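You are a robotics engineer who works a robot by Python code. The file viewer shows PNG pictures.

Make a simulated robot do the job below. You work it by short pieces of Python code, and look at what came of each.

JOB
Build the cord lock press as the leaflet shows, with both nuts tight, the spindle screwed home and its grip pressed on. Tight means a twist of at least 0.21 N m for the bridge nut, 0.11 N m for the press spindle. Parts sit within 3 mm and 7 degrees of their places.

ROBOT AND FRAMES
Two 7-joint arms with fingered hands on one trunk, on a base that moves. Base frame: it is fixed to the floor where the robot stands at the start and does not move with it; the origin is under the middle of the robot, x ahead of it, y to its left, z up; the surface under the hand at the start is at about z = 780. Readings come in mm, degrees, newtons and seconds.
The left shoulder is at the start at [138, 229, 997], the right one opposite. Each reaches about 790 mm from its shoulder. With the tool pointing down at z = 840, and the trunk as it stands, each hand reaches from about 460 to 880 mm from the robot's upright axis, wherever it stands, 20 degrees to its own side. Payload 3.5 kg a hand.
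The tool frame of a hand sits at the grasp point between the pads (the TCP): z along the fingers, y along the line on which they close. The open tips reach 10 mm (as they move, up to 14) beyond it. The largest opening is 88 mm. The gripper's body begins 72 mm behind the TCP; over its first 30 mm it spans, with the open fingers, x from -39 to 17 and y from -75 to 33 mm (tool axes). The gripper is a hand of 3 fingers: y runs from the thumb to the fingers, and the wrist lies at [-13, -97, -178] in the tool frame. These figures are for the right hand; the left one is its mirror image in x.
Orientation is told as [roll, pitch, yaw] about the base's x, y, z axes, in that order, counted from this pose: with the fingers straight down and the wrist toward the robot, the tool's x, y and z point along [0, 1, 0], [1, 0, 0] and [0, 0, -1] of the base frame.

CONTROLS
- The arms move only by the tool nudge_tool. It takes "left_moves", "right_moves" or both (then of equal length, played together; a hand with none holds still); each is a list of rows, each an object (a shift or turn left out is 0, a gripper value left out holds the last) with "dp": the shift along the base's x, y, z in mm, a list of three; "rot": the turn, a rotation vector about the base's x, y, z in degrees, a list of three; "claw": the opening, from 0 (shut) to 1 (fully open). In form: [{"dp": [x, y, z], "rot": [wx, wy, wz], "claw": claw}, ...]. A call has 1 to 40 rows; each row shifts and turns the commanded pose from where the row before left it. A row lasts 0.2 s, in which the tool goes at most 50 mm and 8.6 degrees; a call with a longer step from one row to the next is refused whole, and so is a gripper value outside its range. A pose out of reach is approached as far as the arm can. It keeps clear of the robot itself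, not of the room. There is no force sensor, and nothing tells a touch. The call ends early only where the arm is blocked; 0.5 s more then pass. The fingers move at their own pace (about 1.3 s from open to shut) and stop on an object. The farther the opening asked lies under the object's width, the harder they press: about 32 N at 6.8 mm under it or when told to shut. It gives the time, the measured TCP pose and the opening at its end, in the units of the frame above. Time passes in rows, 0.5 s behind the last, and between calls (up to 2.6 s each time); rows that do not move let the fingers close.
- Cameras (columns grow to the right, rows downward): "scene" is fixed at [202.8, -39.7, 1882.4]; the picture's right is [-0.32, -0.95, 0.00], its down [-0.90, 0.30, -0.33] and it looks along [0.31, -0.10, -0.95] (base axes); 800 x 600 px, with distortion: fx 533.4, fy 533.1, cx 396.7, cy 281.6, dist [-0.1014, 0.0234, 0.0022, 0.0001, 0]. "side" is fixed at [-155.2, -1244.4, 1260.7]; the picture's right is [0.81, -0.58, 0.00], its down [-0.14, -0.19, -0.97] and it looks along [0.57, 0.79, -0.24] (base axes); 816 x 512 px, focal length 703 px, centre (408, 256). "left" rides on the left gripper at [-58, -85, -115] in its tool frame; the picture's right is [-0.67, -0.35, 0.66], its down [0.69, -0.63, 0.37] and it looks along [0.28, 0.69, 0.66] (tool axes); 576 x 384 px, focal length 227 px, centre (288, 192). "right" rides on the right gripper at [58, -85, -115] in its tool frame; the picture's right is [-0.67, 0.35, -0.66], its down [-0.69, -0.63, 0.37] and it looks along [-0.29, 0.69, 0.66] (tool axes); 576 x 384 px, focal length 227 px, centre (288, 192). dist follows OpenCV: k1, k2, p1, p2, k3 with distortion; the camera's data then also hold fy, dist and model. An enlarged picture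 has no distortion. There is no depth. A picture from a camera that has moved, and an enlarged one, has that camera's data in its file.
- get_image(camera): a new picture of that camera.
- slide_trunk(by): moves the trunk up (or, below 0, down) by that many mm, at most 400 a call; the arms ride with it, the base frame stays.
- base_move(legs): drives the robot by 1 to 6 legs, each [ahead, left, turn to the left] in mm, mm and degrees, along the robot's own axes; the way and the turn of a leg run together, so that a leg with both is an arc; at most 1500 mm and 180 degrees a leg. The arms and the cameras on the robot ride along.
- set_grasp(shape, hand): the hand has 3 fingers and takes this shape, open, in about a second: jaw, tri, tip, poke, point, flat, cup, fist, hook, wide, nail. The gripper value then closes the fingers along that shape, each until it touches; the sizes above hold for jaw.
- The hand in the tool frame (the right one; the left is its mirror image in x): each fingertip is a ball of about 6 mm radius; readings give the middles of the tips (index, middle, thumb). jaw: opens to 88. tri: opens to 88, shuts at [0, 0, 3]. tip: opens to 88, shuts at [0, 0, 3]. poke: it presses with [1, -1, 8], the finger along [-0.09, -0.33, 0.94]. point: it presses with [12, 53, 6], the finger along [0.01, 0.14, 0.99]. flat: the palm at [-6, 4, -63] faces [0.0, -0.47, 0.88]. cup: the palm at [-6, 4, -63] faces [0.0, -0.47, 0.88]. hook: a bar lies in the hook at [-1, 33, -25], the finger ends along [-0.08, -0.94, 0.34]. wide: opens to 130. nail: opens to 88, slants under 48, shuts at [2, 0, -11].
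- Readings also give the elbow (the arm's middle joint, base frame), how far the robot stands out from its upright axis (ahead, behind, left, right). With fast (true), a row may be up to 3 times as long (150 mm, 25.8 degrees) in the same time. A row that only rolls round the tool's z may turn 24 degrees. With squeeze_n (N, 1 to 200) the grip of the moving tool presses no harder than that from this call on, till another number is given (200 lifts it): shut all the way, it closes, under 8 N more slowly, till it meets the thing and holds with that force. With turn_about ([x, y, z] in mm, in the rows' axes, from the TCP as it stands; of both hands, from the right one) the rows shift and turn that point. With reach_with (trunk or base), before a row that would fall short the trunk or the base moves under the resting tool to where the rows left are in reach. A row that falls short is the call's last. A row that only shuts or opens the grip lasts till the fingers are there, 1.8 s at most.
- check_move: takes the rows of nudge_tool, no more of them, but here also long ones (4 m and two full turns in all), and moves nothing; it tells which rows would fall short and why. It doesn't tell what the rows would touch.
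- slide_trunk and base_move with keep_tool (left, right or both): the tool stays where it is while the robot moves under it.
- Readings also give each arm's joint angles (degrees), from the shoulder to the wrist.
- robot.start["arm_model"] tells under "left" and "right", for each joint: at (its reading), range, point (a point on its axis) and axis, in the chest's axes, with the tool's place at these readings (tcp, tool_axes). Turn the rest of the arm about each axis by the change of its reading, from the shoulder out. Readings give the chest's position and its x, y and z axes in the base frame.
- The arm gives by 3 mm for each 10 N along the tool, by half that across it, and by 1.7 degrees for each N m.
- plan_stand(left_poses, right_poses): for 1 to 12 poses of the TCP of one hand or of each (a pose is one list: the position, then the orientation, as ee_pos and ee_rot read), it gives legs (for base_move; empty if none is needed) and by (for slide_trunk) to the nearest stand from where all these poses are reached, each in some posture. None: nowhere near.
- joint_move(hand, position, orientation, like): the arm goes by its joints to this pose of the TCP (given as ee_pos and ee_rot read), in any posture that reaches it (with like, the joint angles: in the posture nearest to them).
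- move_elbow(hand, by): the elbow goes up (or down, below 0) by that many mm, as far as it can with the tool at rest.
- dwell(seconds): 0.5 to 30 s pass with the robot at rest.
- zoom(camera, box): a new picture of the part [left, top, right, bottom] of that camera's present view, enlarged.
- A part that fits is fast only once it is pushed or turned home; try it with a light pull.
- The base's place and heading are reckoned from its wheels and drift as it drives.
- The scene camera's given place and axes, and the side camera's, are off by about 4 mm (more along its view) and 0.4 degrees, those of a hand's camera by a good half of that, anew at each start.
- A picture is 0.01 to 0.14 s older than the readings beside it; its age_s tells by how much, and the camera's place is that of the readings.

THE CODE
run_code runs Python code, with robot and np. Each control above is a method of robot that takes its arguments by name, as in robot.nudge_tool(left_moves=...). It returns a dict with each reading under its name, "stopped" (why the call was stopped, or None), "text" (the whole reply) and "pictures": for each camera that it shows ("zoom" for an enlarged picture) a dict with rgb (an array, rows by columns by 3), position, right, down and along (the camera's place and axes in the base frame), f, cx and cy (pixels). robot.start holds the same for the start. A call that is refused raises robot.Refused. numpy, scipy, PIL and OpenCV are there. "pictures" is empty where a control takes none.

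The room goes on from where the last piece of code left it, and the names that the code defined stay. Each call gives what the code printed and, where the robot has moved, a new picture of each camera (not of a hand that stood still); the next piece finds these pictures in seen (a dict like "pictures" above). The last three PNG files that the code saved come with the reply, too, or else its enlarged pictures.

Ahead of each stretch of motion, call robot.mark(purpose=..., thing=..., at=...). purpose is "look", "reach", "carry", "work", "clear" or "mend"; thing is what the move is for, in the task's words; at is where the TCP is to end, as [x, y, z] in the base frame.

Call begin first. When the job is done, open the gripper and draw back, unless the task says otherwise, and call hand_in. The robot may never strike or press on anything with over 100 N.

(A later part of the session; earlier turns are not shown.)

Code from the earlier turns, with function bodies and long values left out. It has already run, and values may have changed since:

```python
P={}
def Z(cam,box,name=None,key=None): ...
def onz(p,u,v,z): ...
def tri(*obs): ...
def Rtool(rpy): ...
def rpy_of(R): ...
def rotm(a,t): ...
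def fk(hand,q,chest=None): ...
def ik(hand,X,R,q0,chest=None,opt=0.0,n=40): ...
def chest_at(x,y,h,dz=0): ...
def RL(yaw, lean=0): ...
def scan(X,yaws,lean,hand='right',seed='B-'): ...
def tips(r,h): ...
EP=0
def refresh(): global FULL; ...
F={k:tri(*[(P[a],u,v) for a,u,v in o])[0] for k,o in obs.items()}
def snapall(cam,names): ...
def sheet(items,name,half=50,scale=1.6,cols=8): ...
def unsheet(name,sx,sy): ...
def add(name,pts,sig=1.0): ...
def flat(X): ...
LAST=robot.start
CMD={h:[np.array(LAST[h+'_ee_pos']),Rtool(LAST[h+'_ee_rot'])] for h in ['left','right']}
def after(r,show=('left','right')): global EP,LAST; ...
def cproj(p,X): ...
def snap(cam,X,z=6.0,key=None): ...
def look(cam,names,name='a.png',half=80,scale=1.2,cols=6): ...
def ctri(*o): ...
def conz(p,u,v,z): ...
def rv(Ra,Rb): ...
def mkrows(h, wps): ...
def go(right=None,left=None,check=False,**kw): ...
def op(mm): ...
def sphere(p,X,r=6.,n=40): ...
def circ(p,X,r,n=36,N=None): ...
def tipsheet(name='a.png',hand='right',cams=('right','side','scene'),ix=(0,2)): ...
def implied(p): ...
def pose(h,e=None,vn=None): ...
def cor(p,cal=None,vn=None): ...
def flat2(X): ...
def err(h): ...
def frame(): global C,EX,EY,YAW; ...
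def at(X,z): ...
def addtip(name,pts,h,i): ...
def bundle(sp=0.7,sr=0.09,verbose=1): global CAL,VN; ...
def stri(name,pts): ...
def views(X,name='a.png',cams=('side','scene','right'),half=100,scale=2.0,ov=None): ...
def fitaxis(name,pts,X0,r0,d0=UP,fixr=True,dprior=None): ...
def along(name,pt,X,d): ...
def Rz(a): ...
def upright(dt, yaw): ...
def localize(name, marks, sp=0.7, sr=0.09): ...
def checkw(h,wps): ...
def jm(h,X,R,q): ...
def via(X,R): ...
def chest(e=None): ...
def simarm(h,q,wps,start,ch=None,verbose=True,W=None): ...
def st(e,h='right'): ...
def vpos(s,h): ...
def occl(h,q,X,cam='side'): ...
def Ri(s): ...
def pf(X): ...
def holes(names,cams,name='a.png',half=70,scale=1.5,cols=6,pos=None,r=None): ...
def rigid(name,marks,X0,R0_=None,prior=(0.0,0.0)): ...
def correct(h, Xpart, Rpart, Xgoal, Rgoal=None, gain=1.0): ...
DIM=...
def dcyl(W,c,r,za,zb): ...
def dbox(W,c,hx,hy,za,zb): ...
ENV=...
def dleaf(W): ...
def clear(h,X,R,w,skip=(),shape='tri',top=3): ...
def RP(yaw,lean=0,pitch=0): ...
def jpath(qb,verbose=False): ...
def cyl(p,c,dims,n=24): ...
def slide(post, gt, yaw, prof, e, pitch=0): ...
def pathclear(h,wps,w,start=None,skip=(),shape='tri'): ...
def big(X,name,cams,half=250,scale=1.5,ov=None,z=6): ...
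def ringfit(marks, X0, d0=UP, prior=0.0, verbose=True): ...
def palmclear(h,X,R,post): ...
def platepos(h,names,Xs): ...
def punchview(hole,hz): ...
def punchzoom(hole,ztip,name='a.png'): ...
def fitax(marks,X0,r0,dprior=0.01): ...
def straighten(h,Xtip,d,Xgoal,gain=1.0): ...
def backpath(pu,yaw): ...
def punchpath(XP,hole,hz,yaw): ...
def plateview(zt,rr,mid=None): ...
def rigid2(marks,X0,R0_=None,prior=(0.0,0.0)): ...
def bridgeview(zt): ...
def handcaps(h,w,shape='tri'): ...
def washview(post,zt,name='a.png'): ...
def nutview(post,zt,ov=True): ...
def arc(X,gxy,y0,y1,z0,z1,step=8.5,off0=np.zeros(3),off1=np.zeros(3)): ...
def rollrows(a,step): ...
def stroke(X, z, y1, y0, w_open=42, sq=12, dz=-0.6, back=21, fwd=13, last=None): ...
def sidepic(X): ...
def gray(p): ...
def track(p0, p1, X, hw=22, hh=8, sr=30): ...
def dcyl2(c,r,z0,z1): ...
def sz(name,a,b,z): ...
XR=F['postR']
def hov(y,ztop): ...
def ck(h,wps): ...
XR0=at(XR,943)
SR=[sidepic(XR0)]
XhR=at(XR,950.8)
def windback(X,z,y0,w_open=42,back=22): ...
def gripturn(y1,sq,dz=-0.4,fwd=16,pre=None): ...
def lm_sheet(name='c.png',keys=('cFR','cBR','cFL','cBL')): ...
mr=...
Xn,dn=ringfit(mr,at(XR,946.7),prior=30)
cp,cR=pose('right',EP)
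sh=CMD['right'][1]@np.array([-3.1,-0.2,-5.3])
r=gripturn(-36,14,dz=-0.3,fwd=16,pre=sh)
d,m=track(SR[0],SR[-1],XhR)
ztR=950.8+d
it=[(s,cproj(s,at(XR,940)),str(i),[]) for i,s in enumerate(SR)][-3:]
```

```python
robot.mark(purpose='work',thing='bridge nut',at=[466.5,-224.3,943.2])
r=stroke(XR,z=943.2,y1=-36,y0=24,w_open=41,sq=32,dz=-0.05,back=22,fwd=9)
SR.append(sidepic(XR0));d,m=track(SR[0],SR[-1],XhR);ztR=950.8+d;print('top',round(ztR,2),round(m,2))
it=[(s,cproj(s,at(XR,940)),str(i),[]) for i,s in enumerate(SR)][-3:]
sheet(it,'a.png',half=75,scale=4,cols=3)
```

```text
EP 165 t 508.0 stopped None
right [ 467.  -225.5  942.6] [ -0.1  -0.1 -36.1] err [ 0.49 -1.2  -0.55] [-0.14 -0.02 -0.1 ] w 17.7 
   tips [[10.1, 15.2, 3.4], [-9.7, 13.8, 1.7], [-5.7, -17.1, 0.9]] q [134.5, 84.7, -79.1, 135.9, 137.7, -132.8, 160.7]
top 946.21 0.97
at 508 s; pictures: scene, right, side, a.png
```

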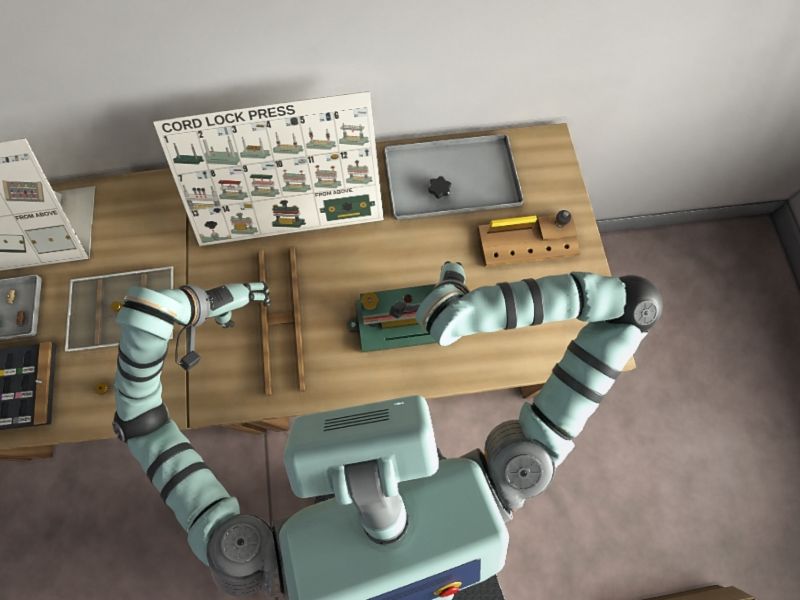

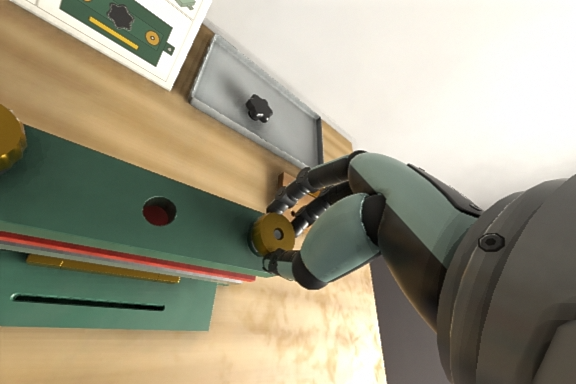

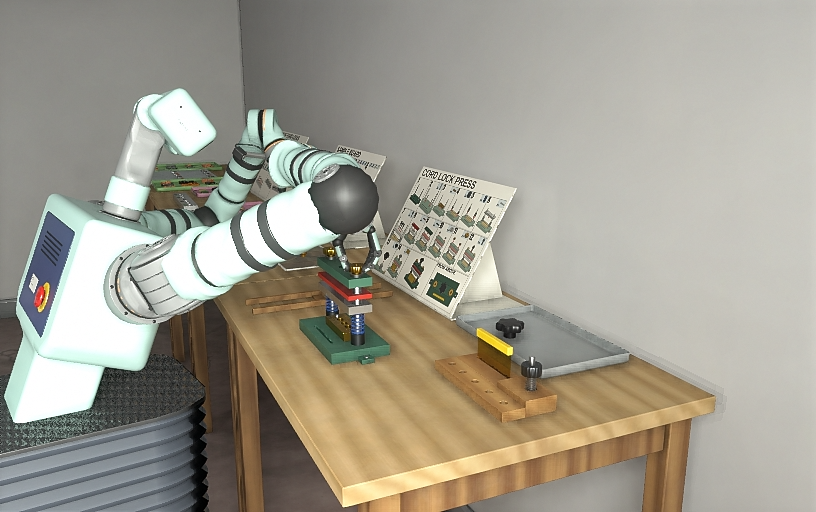

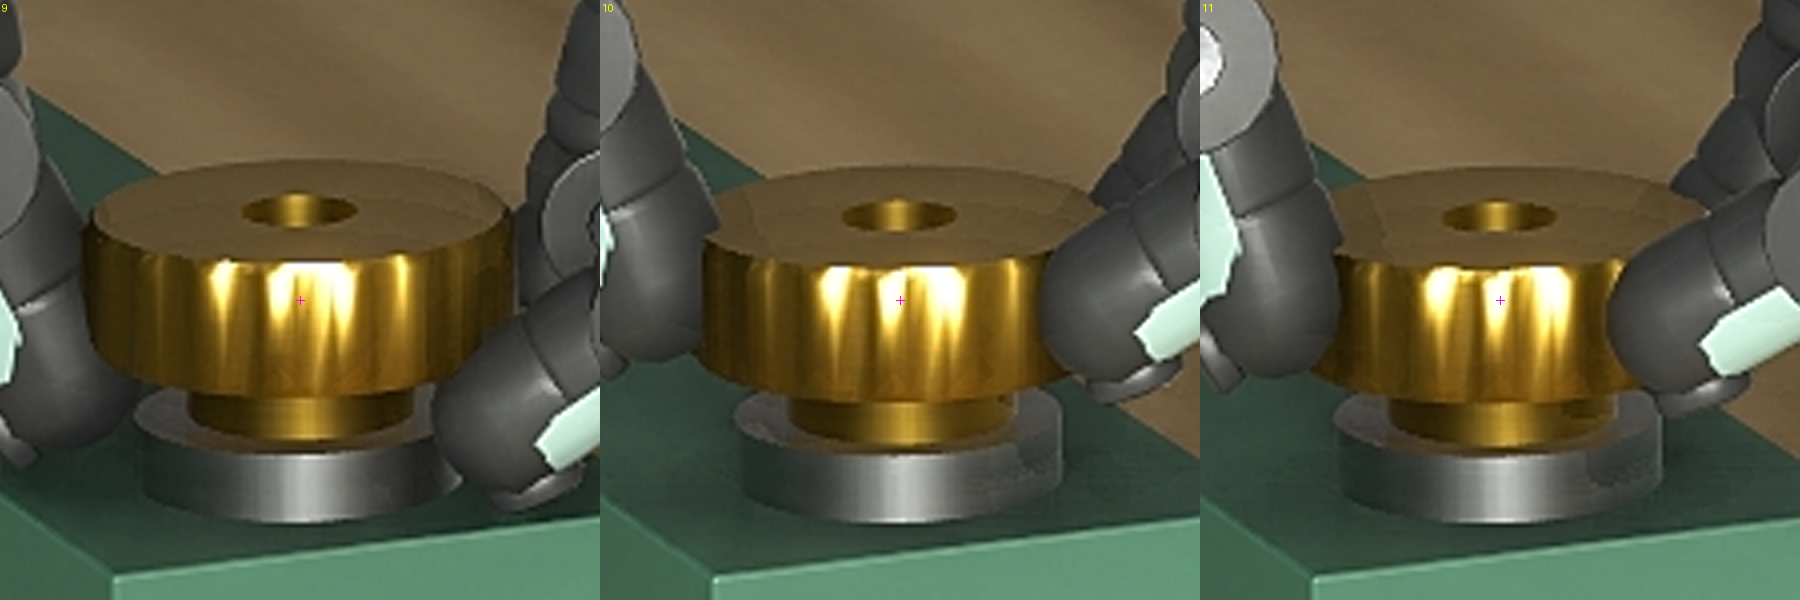

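```python
ENV['nR']=dcyl2(F['postR'],15,931.6,946.3)
XSp=F['spin']
it=[]
for c in ('side','scene'):
    q=snap(c,at(XSp,835));it.append((q,cproj(q,at(XSp,835)),c,[]))
sheet(it,'a.png',half=150,scale=3,cols=2)
big(F['knob']-[0,0,10],'b.png',('side','scene','right'),half=130,scale=2.4)
q=Z('scene',[180,150,390,250],'c.png')
```

```text
at 508 s; pictures: a.png, b.png, c.png
```

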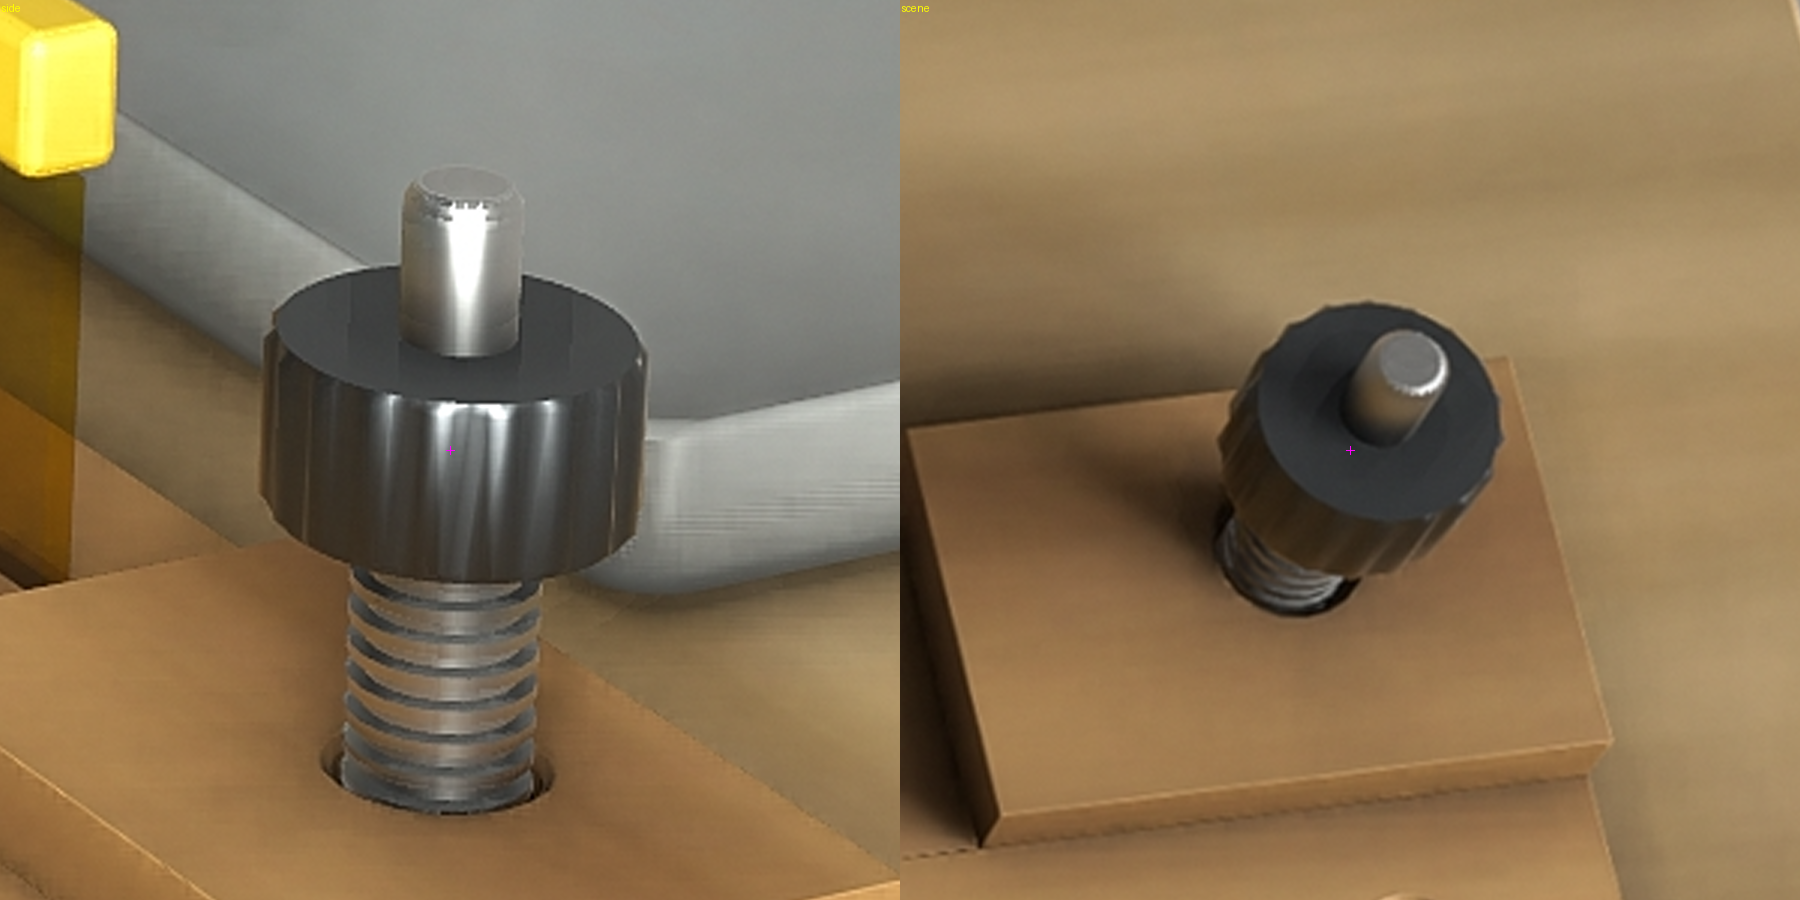

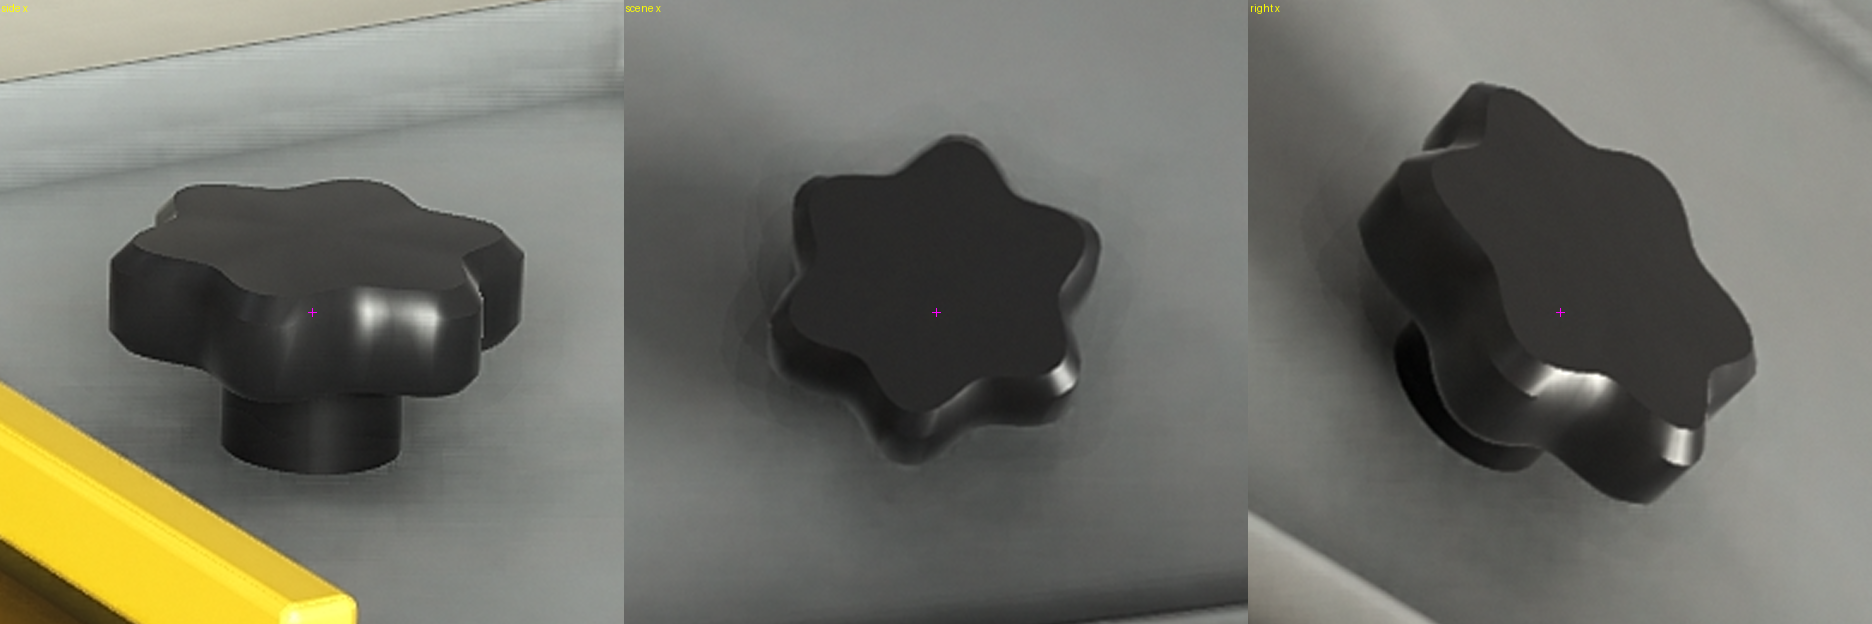

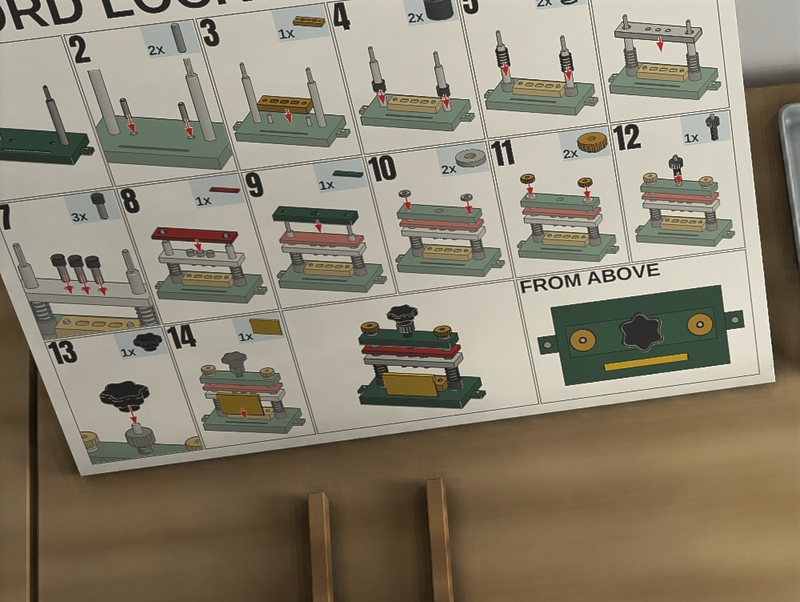

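```python
Xt,res=stri('a.png',[(463,185),(1413,358)]);print('pin top',Xt,res)
Xh2,res=stri('a.png',[(459,334),(1379,412)]);print('head top',Xh2,res)
Xo,res=stri('a.png',[(438,770),(1287,552)]);print('hole',Xo,res)
q0,u,v,_=unsheet('a.png',450,450);q0=cor(q0);s=((Xh2-q0['position'])@q0['along'])/q0['f']/3
print('mm per sheet px',s,'head',(648-261)*s,'pin',(523-401)*s,'thread',(541-346)*s,'hole',(555-320)*s)
cs=np.sqrt(1-((Xh2-q0['position'])/np.linalg.norm(Xh2-q0['position']))[2]**2);print(cs,'head h',(583-402)*s/cs,'pitch',(812-605)/6*s/cs)
a=Z('scene',[335,172,385,222],None);b=Z('scene',[190,205,240,250],None);c=Z('scene',[262,190,322,235],None);d=Z('scene',[222,200,272,245],None)
from PIL import Image
ims=[Image.fromarray(np.asarray(x['rgb']).astype('uint8')) for x in (a,b,d,c)]
print([i.size for i in ims])
W=sum(min(i.size[0],800) for i in ims[:2]);im=Image.new('RGB',(1600,1200))
for k,i in enumerate(ims): im.paste(i,((k%2)*800,(k//2)*600))
im.save('c.png')
```

```text
pin top [ 572.265 -550.687  859.098] [0.48, 0.48]
head top [ 572.112 -550.656  845.576] [0.02, 0.02]
hole [ 571.87  -550.705  806.159] [0.12, 0.12]
mm per sheet px 0.0836357936236405 head 32.367052132348874 pin 10.203566822084142 thread 16.308979756609897 hole 19.65441150155552
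0.9247274098041133 head h 16.370314630433263 pitch 3.1203085897787157
[(800, 602), (800, 602), (800, 602), (800, 602)]
at 508 s; pictures: c.png
```

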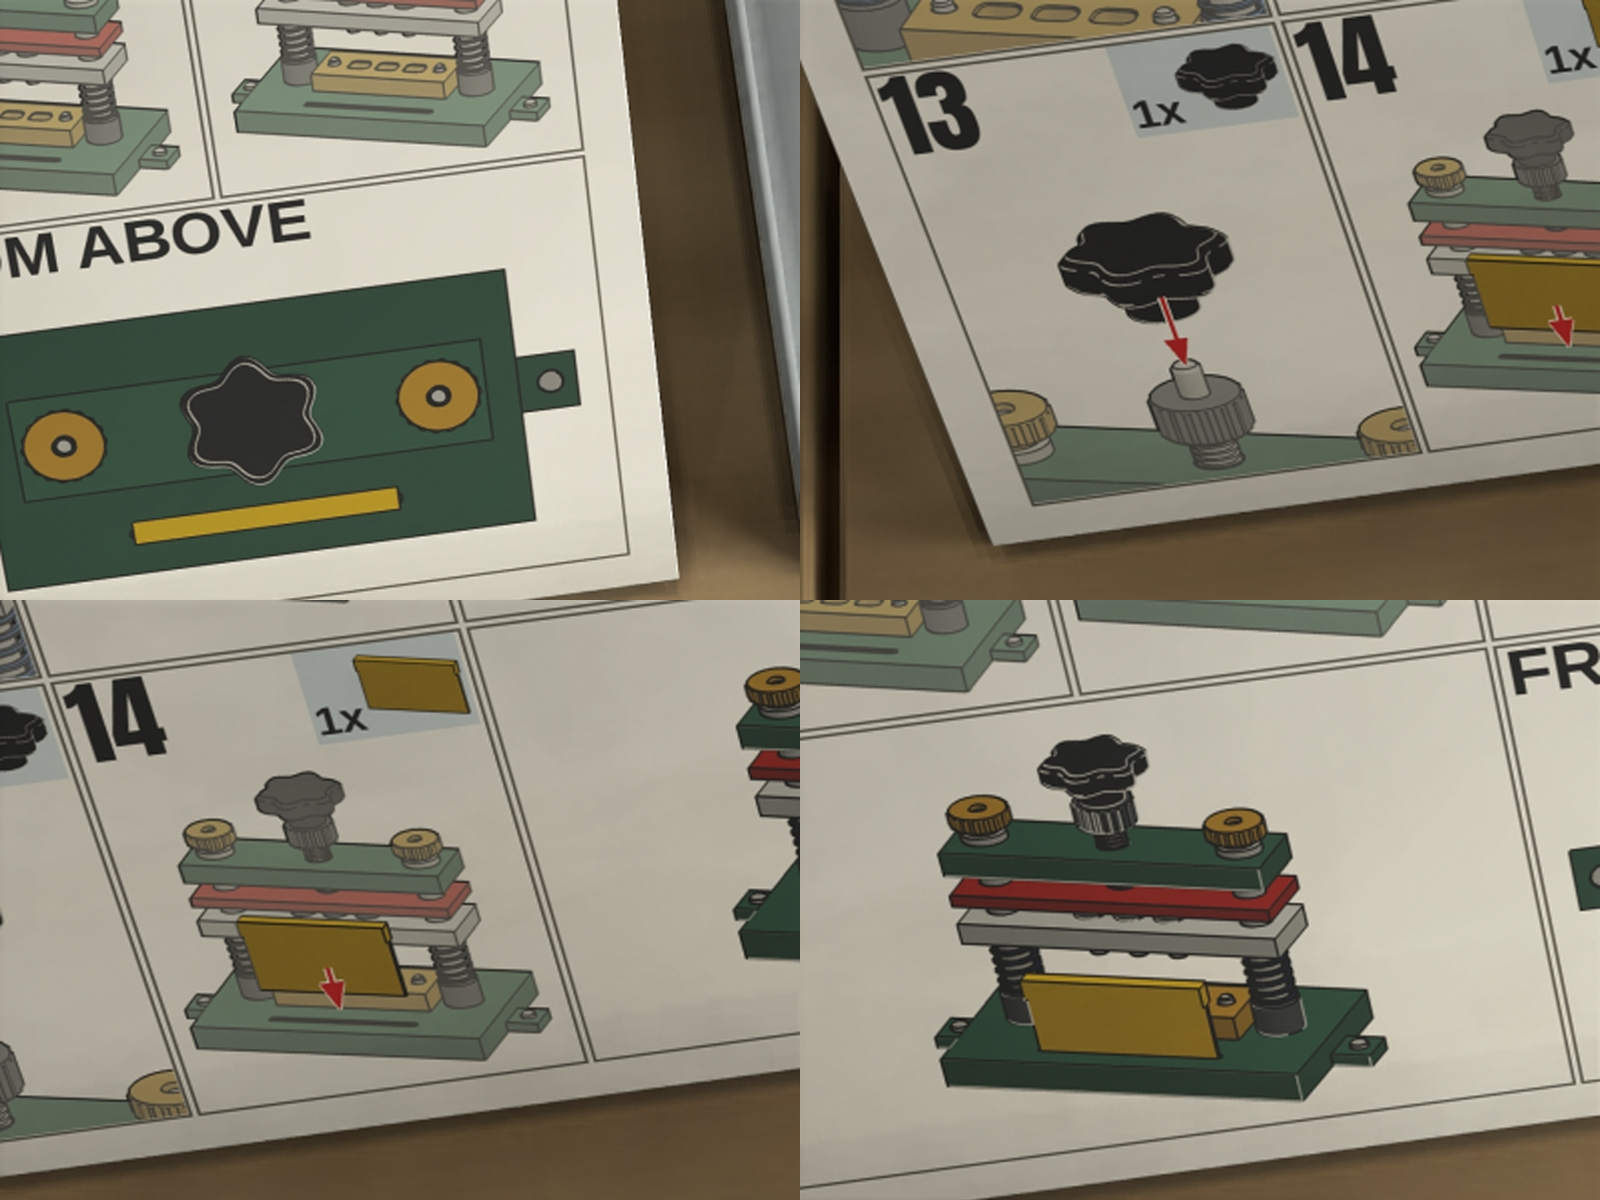

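```python
F['spH']=np.array([572.1,-550.65,845.6]);DIM['sp']=[(0,15.7),(0,5),(13.5,4),(-16,16),(-16,8),(-39.4,8)]
HC=np.array([480.2,-155.8,926.6])
p,R=CMD['right']
for yg in (-30,-10,10):
    Rg=RL(yg);Pg=at(F['spH'],840.6)-Rg@[0.3,-1.3,0]
    w=[(at(p,968),R,op(46),14),((500,-320,975),RL(-30),None,45),(Pg+[-8,22,60],Rg,None,45),(Pg+[0,0,34],Rg,None,18),(Pg,Rg,None,10)]
    print('yaw',yg);o=simarm('right',LAST['right_joint angles'],w,st(EP,'right'));pathclear('right',w,46,skip=('spin',))
    print('occl',occl('right',o[-2][0],F['spH']),occl('right',o[-1][0],F['spH']))
q1=o[-1][0]
w2=[(Pg+[0,0,35],Rg),((545,-440,960),RL(25)),((500,-250,1000),RL(70))]+[(at(HC,984),RL(y)) for y in (80,90,100,106)]+[(at(HC,955),RL(y)) for y in (100,60,20,-10,-30,-36)]
o=simarm('right',q1,w2,(Pg,Rg))
print([occl('right',a[0],HC+[0,0,8]) for a in o])
```

```text
yaw -30
[ 467. -224.  968.] [ 139.   84.  -79.  133.  143. -135.  160.] e0 m11 [ 299. -452. 1122.] 1122
[ 500. -320.  975.] [ 123.  101.  -68.  126.  126. -122.  123.] e0 m18 [ 237. -502. 1082.] 1082
[ 565. -530.  901.] [106. 112. -79.  98. 103. -77.  68.] e0 m35 [ 186. -520. 1062.] 1062
[ 573. -552.  875.] [104. 111. -82.  94. 101. -70.  63.] e0 m36 [ 192. -520. 1059.] 1059
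[ 573. -552.  841.] [100. 110. -85.  96.  96. -63.  65.] e0 m37 [ 194. -521. 1056.] 1056
   [ 467. -224.  968.] (7.0, 'nR', np.float64(0.25))
   [ 500. -320.  975.] (13.2, 'nR', np.float64(0.19))
   [ 565. -530.  901.] (53.3, 'guard', np.float64(0.89))
   [ 573. -552.  875.] (53.6, 'guard', np.float64(1.0))
   [ 573. -552.  841.] (33.6, 'rack', np.float64(1.0))
occl 154.0 126.0
yaw -10
[ 467. -224.  968.] [ 139.   84.  -79.  133.  143. -135.  160.] e0 m11 [ 299. -452. 1122.] 1122
[ 500. -320.  975.] [ 123.  101.  -68.  126.  126. -122.  123.] e0 m18 [ 237. -502. 1082.] 1082
[ 565. -529.  901.] [107. 114. -82.  94. 114. -67.  36.] e0 m33 [ 177. -521. 1062.] 1062
[ 573. -551.  875.] [105. 112. -85.  89. 115. -60.  30.] e0 m35 [ 186. -521. 1059.] 1059
[ 573. -551.  841.] [102. 112. -88.  91. 112. -53.  29.] e0 m35 [ 188. -521. 1056.] 1056
   [ 467. -224.  968.] (7.0, 'nR', np.float64(0.25))
   [ 500. -320.  975.] (13.2, 'nR', np.float64(0.19))
   [ 565. -529.  901.] (49.9, 'guard', np.float64(0.95))
   [ 573. -551.  875.] (50.0, 'guard', np.float64(0.4))
   [ 573. -551.  841.] (33.6, 'rack', np.float64(1.0))
occl 143.0 114.0
yaw 10
[ 467. -224.  968.] [ 139.   84.  -79.  133.  143. -135.  160.] e0 m11 [ 299. -452. 1122.] 1122
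[ 500. -320.  975.] [ 123.  101.  -68.  126.  126. -122.  123.] e0 m18 [ 237. -502. 1082.] 1082
[ 565. -529.  901.] [108. 112. -85.  86. 133. -67.   4.] e0 m31 [ 184. -521. 1061.] 1061
[ 573. -551.  875.] [106. 110. -88.  81. 136. -62.  -4.] e0 m28 [ 195. -520. 1057.] 1057
[ 573. -551.  841.] [103. 110. -91.  83. 136. -55.  -8.] e0 m28 [ 197. -521. 1053.] 1053
   [ 467. -224.  968.] (7.0, 'nR', np.float64(0.25))
   [ 500. -320.  975.] (13.2, 'nR', np.float64(0.19))
   [ 565. -529.  901.] (46.2, 'guard', np.float64(0.97))
   [ 573. -551.  875.] (41.9, 'guard', np.float64(0.6))
   [ 573. -551.  841.] (33.6, 'rack', np.float64(1.0))
occl 134.0 104.0
[ 573. -551.  876.] [106. 110. -88.  81. 136. -62.  -4.] e0 m28 [ 195. -520. 1057.] 1055
[ 545. -440.  960.] [115. 112. -77.  96. 139. -80.   8.] e0 m25 [ 183. -519. 1067.] 1059
[ 500. -250. 1000.] [122.  98. -71. 106. 160. -91.  -3.] e0 m4 [ 253. -496. 1081.] 1067
[ 480. -156.  984.] [123.  87. -70. 113. 155. -82.  -0.] e0 m9 [ 301. -469. 1087.] 1082
[ 480. -156.  984.] [122.  85. -69. 109. 161. -87.  -9.] e0 m3 [ 313. -463. 1084.] 1084
[ 480. -156.  984.] [119.  82. -66. 105. 164. -95. -16.] e16 m0 [ 327. -455. 1078.] 1078
[ 480. -156.  984.] [ 116.   79.  -62.  102.  164. -101.  -17.] e31 m0 [ 339. -449. 1068.] 1068
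[ 480. -156.  955.] [111.  81. -60. 108. 162. -93. -16.] e0 m2 [ 331. -461. 1055.] 1055
[ 480. -156.  955.] [117.  90. -64. 123. 136. -75.  24.] e0 m21 [ 289. -482. 1074.] 1056
[ 480. -156.  955.] [129.  88. -73. 133. 118. -88.  84.] e0 m11 [ 294. -468. 1099.] 1075
[ 480. -156.  955.] [ 142.   79.  -84.  133.  123. -108.  128.] e0 m11 [ 316. -431. 1134.] 1102
[ 480. -156.  955.] [ 151.   72.  -95.  129.  133. -118.  153.] e0 m15 [ 324. -397. 1166.] 1139
[ 480. -156.  955.] [ 153.   69.  -98.  127.  136. -119.  159.] e0 m13 [ 324. -385. 1175.] 1175
[np.float64(15.0), np.float64(45.0), np.float64(47.0), np.float64(54.0), np.float64(52.0), np.float64(49.0), np.float64(42.0), np.float64(27.0), np.float64(40.0), np.float64(66.0), np.float64(103.0), np.float64(134.0), np.float64(144.0)]
at 508 s; pictures: none, as the robot has not moved
```

```python
Rg=RL(-10);Pg=at(F['spH'],840.6)-Rg@[0.3,-1.3,0]
p,R=CMD['right']
w=[(at(p,968),R,op(46),14),((500,-320,975),RL(-30),None,45),(Pg+[-8,22,60],Rg,None,45),(Pg+[0,0,34],Rg,None,18),(Pg+[0,0,22],Rg,None,12)]
robot.mark(purpose='clear',thing='bridge nut',at=[466.5,-224.3,968])
r=robot.nudge_tool(right_moves=[{'claw':op(46)}]+mkrows('right',w[:1])[0]);CMD['right']=[at(p,968),R];after(r,['right'])
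robot.mark(purpose='reach',thing='press spindle',at=[float(a) for a in Pg])
r=go(right=w[1:])
big(F['spH'],'a.png',('right','side','scene'),half=150,scale=2.0,ov=lambda q:cyl(q,F['spH'],DIM['sp']),z={'right':4})
```

```text
EP 166 t 510.1 stopped None
right [ 467.2 -225.6  968.7] [ -0.1   0.  -36.3] err [ 0.69 -1.3   0.7 ] [-0.08  0.06 -0.3 ] w 45.5 
   tips [[8.0, 29.3, 3.7], [-7.3, 29.1, 2.5], [-0.6, -29.5, 1.9]] q [140.1, 84.7, -81.5, 133.0, 141.5, -134.0, 158.9]
EP 167 t 513.6 stopped None
right [ 574.8 -552.5  863.5] [  0.2   0.1 -10.6] err [ 1.47 -1.33  0.9 ] [ 0.21  0.06 -0.6 ] w 45.5 
   tips [[8.0, 29.3, 3.7], [-7.3, 29.1, 2.5], [-0.6, -29.5, 1.9]] q [100.7, 111.2, -84.3, 89.5, 113.4, -57.1, 30.0]
at 514 s; pictures: scene, right, side, a.png
```

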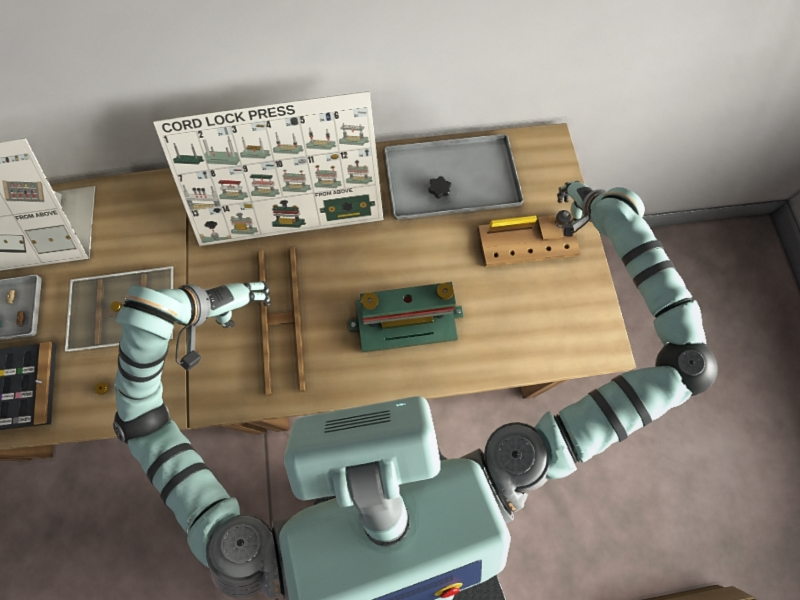

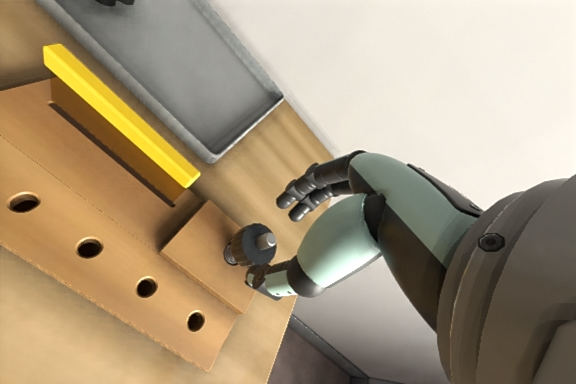

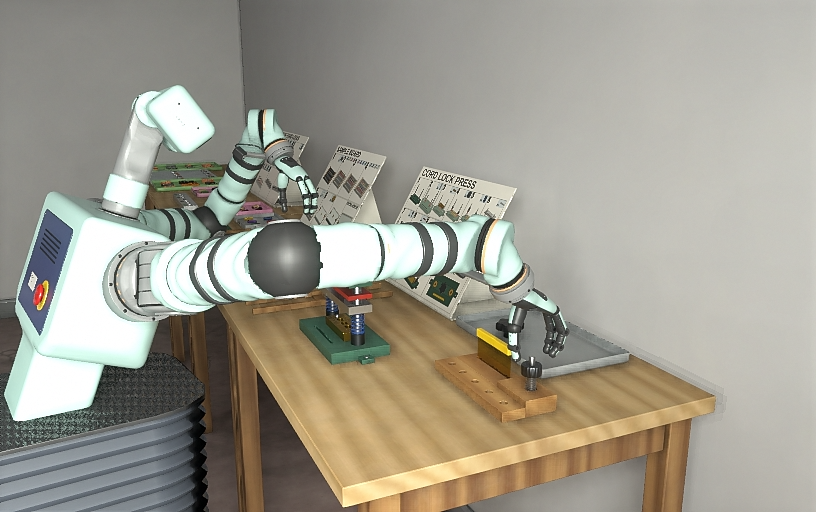

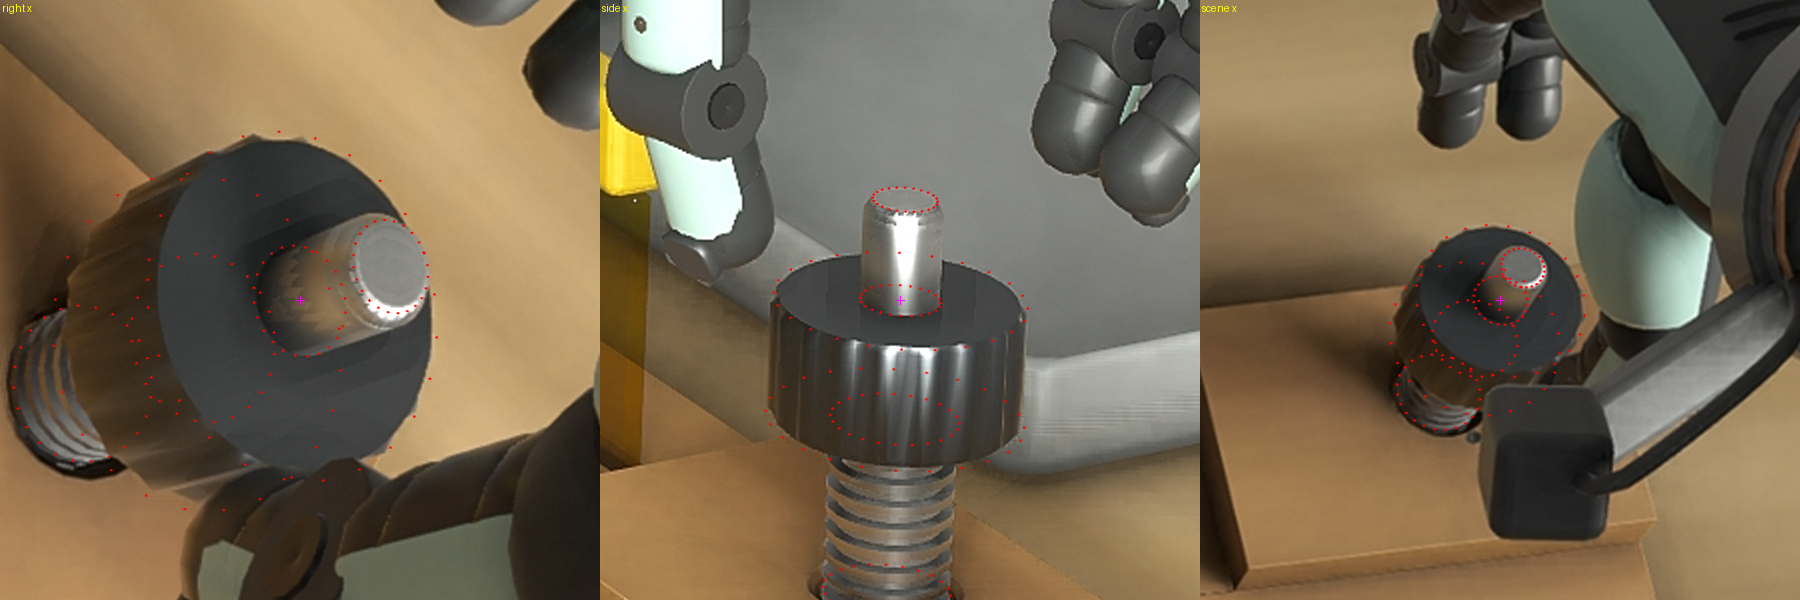

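```python
GL=np.array([606.8,-395,849.]);GR=np.array([587.8,-491,849.])
it=[]
for X,n in ((GL,'L'),(GR,'R')):
    for c,z in (('scene',6),('side',6),('right',3)):
        q=snap(c,X,z=z)
        if q is not None: it.append((q,cproj(q,X),c+n,[]))
sheet(it,'g.png',half=100,scale=3,cols=3)
q=snap('right',(GL+GR)/2-[0,0,20],z=2.2);Image.fromarray(np.asarray(q['rgb']).astype('uint8')).resize((1152,768)).save('b.png');P['gv']=q
```

```text
at 514 s; pictures: g.png, b.png
```

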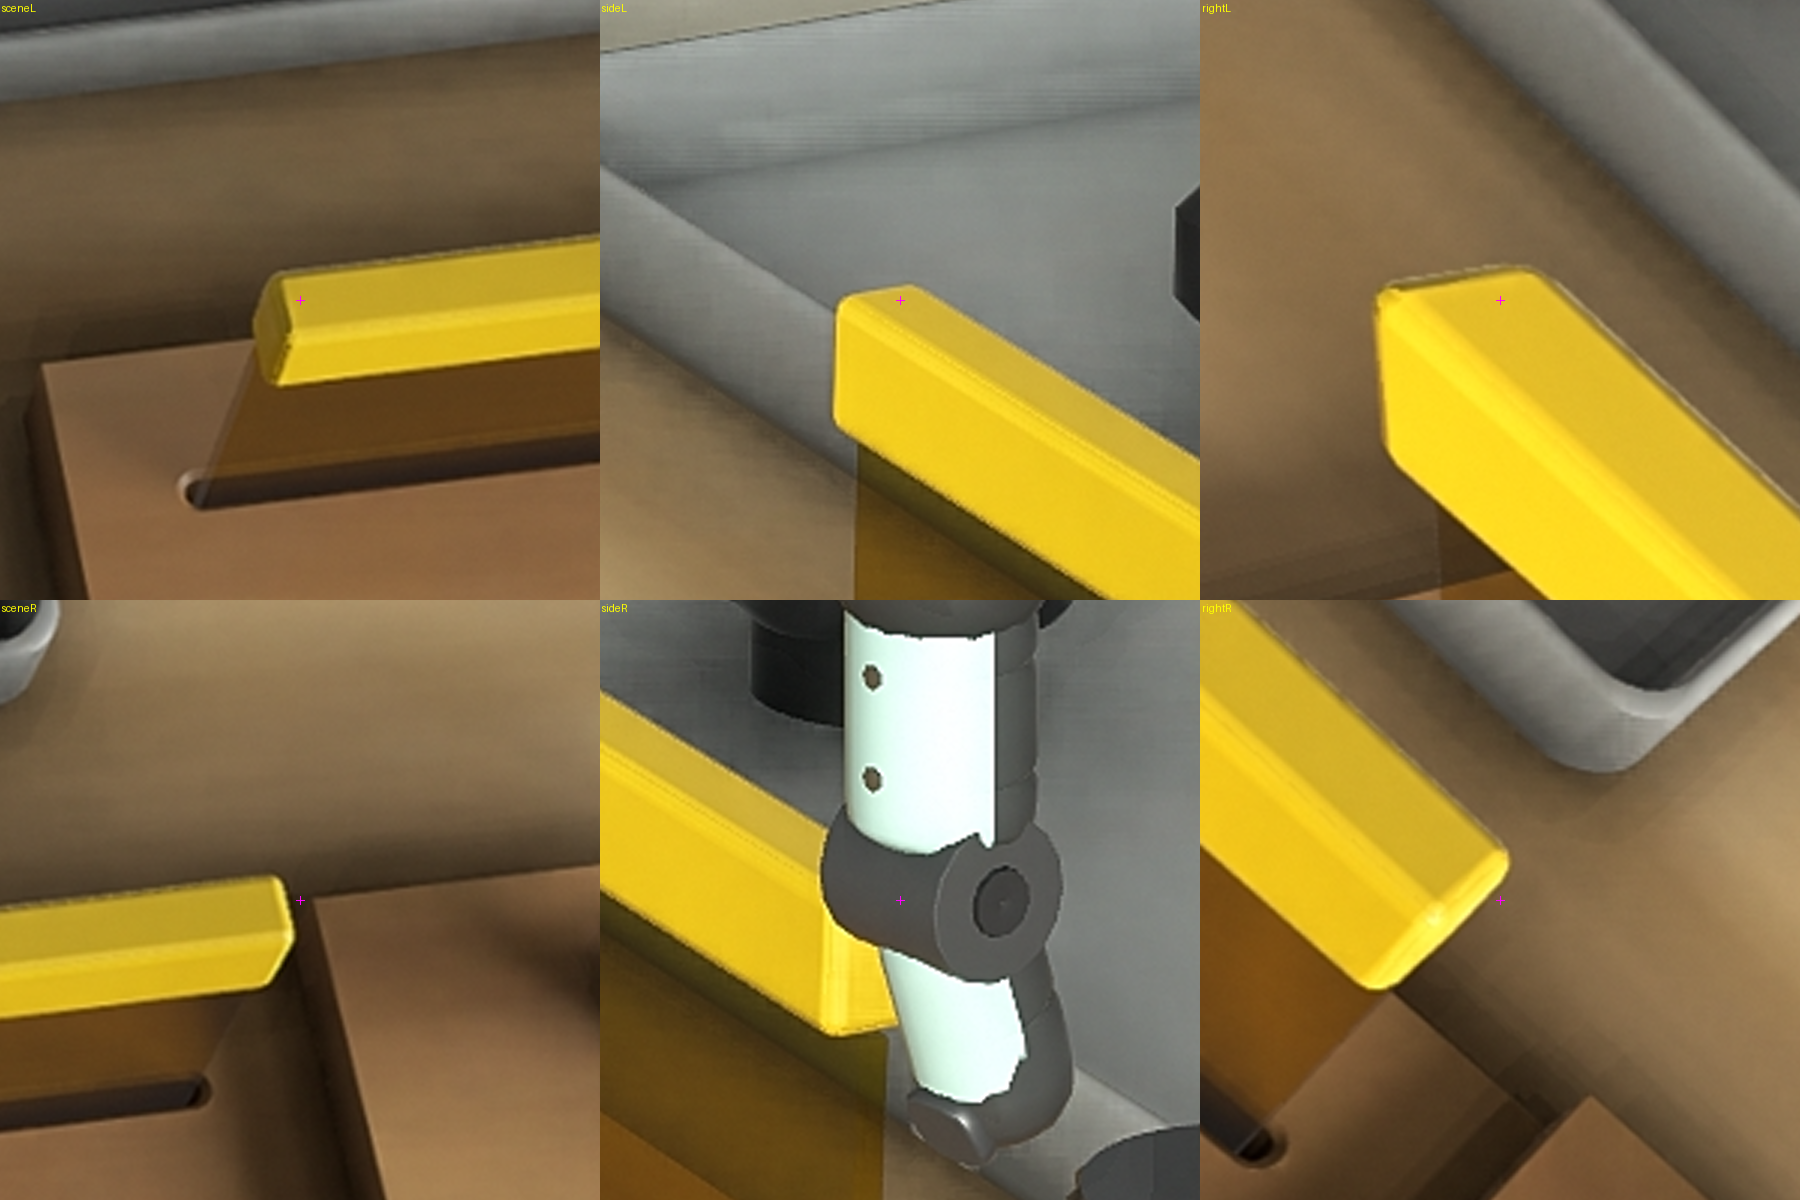

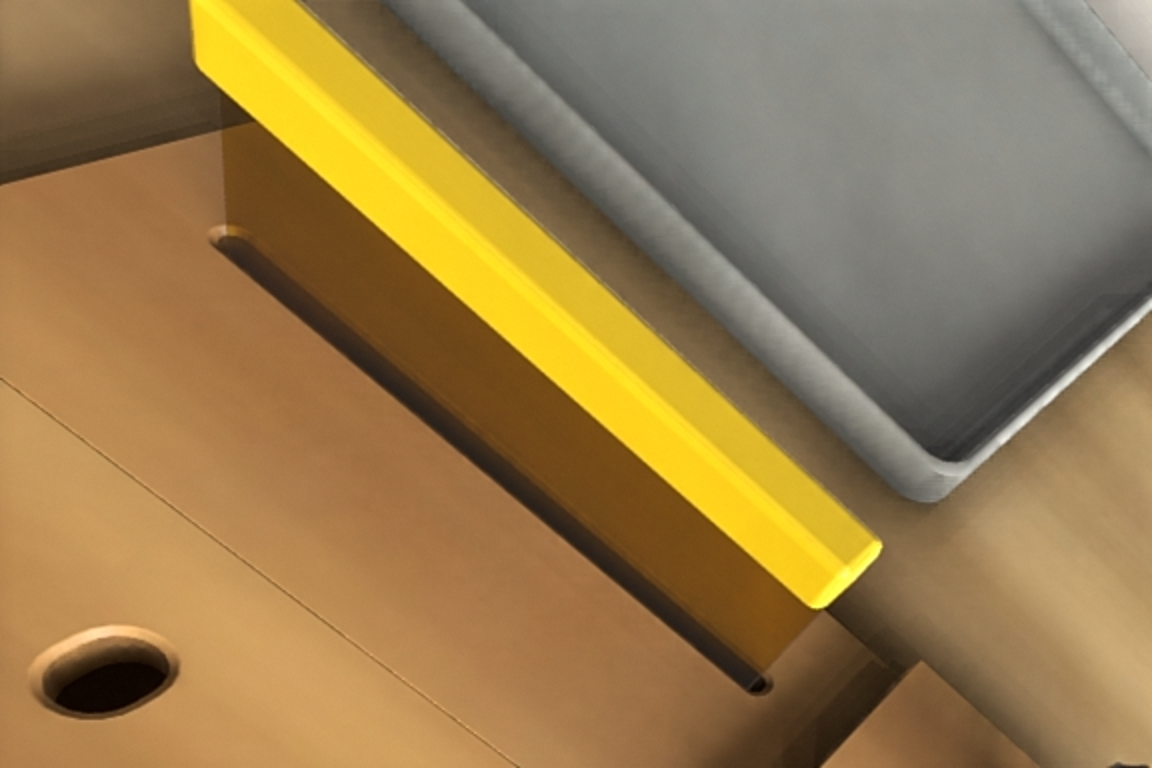

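```python
CMD['right'][0]=CMD['right'][0]+[1.3,-1.2,0.7]
r=go(right=[(Pg+[0,0,8],Rg,None,8),(Pg,Rg,None,4.2),(Pg,Rg,None,4),(Pg,Rg,0.0,4)],squeeze_n=12)
big(F['spH'],'a.png',('right','side'),half=170,scale=2.2,ov=lambda q:cyl(q,F['spH'],DIM['sp']),z={'right':4})
if 20<r['right_grip_width']<30:
    robot.mark(purpose='carry',thing='press spindle',at=[480.2,-155.8,965])
    r=go(right=[(Pg+[0,0,4],Rg,None,4),(Pg+[0,0,38],Rg,None,8.6)])
    X=F['spH']+[0,0,38]
    big(X-[0,0,20],'b.png',('right','side'),half=190,scale=2.4,ov=lambda q:cyl(q,X,DIM['sp']),z={'right':3})
```

```text
EP 168 t 516.1 stopped None
right [ 572.8 -549.1  841. ] [  0.2   0.1 -10.6] err [-0.53  2.07  0.4 ] [ 0.21  0.06 -0.6 ] w 25.7 
   tips [[6.6, 18.3, 3.7], [-7.5, 18.0, 3.3], [-0.4, -21.9, 2.7]] q [98.2, 111.1, -85.7, 91.0, 111.1, -52.2, 30.0]
EP 169 t 517.5 stopped None
right [ 572.3 -549.6  879.6] [  0.3   0.1 -10.6] err [-1.03  1.57  1.  ] [ 0.31  0.04 -0.6 ] w 23.4 
   tips [[7.9, 16.3, 2.7], [-8.0, 16.0, 2.0], [-0.2, -20.1, 2.0]] q [100.8, 111.7, -81.7, 89.6, 114.5, -60.3, 30.9]
at 518 s; pictures: scene, right, side, a.png, b.png
```

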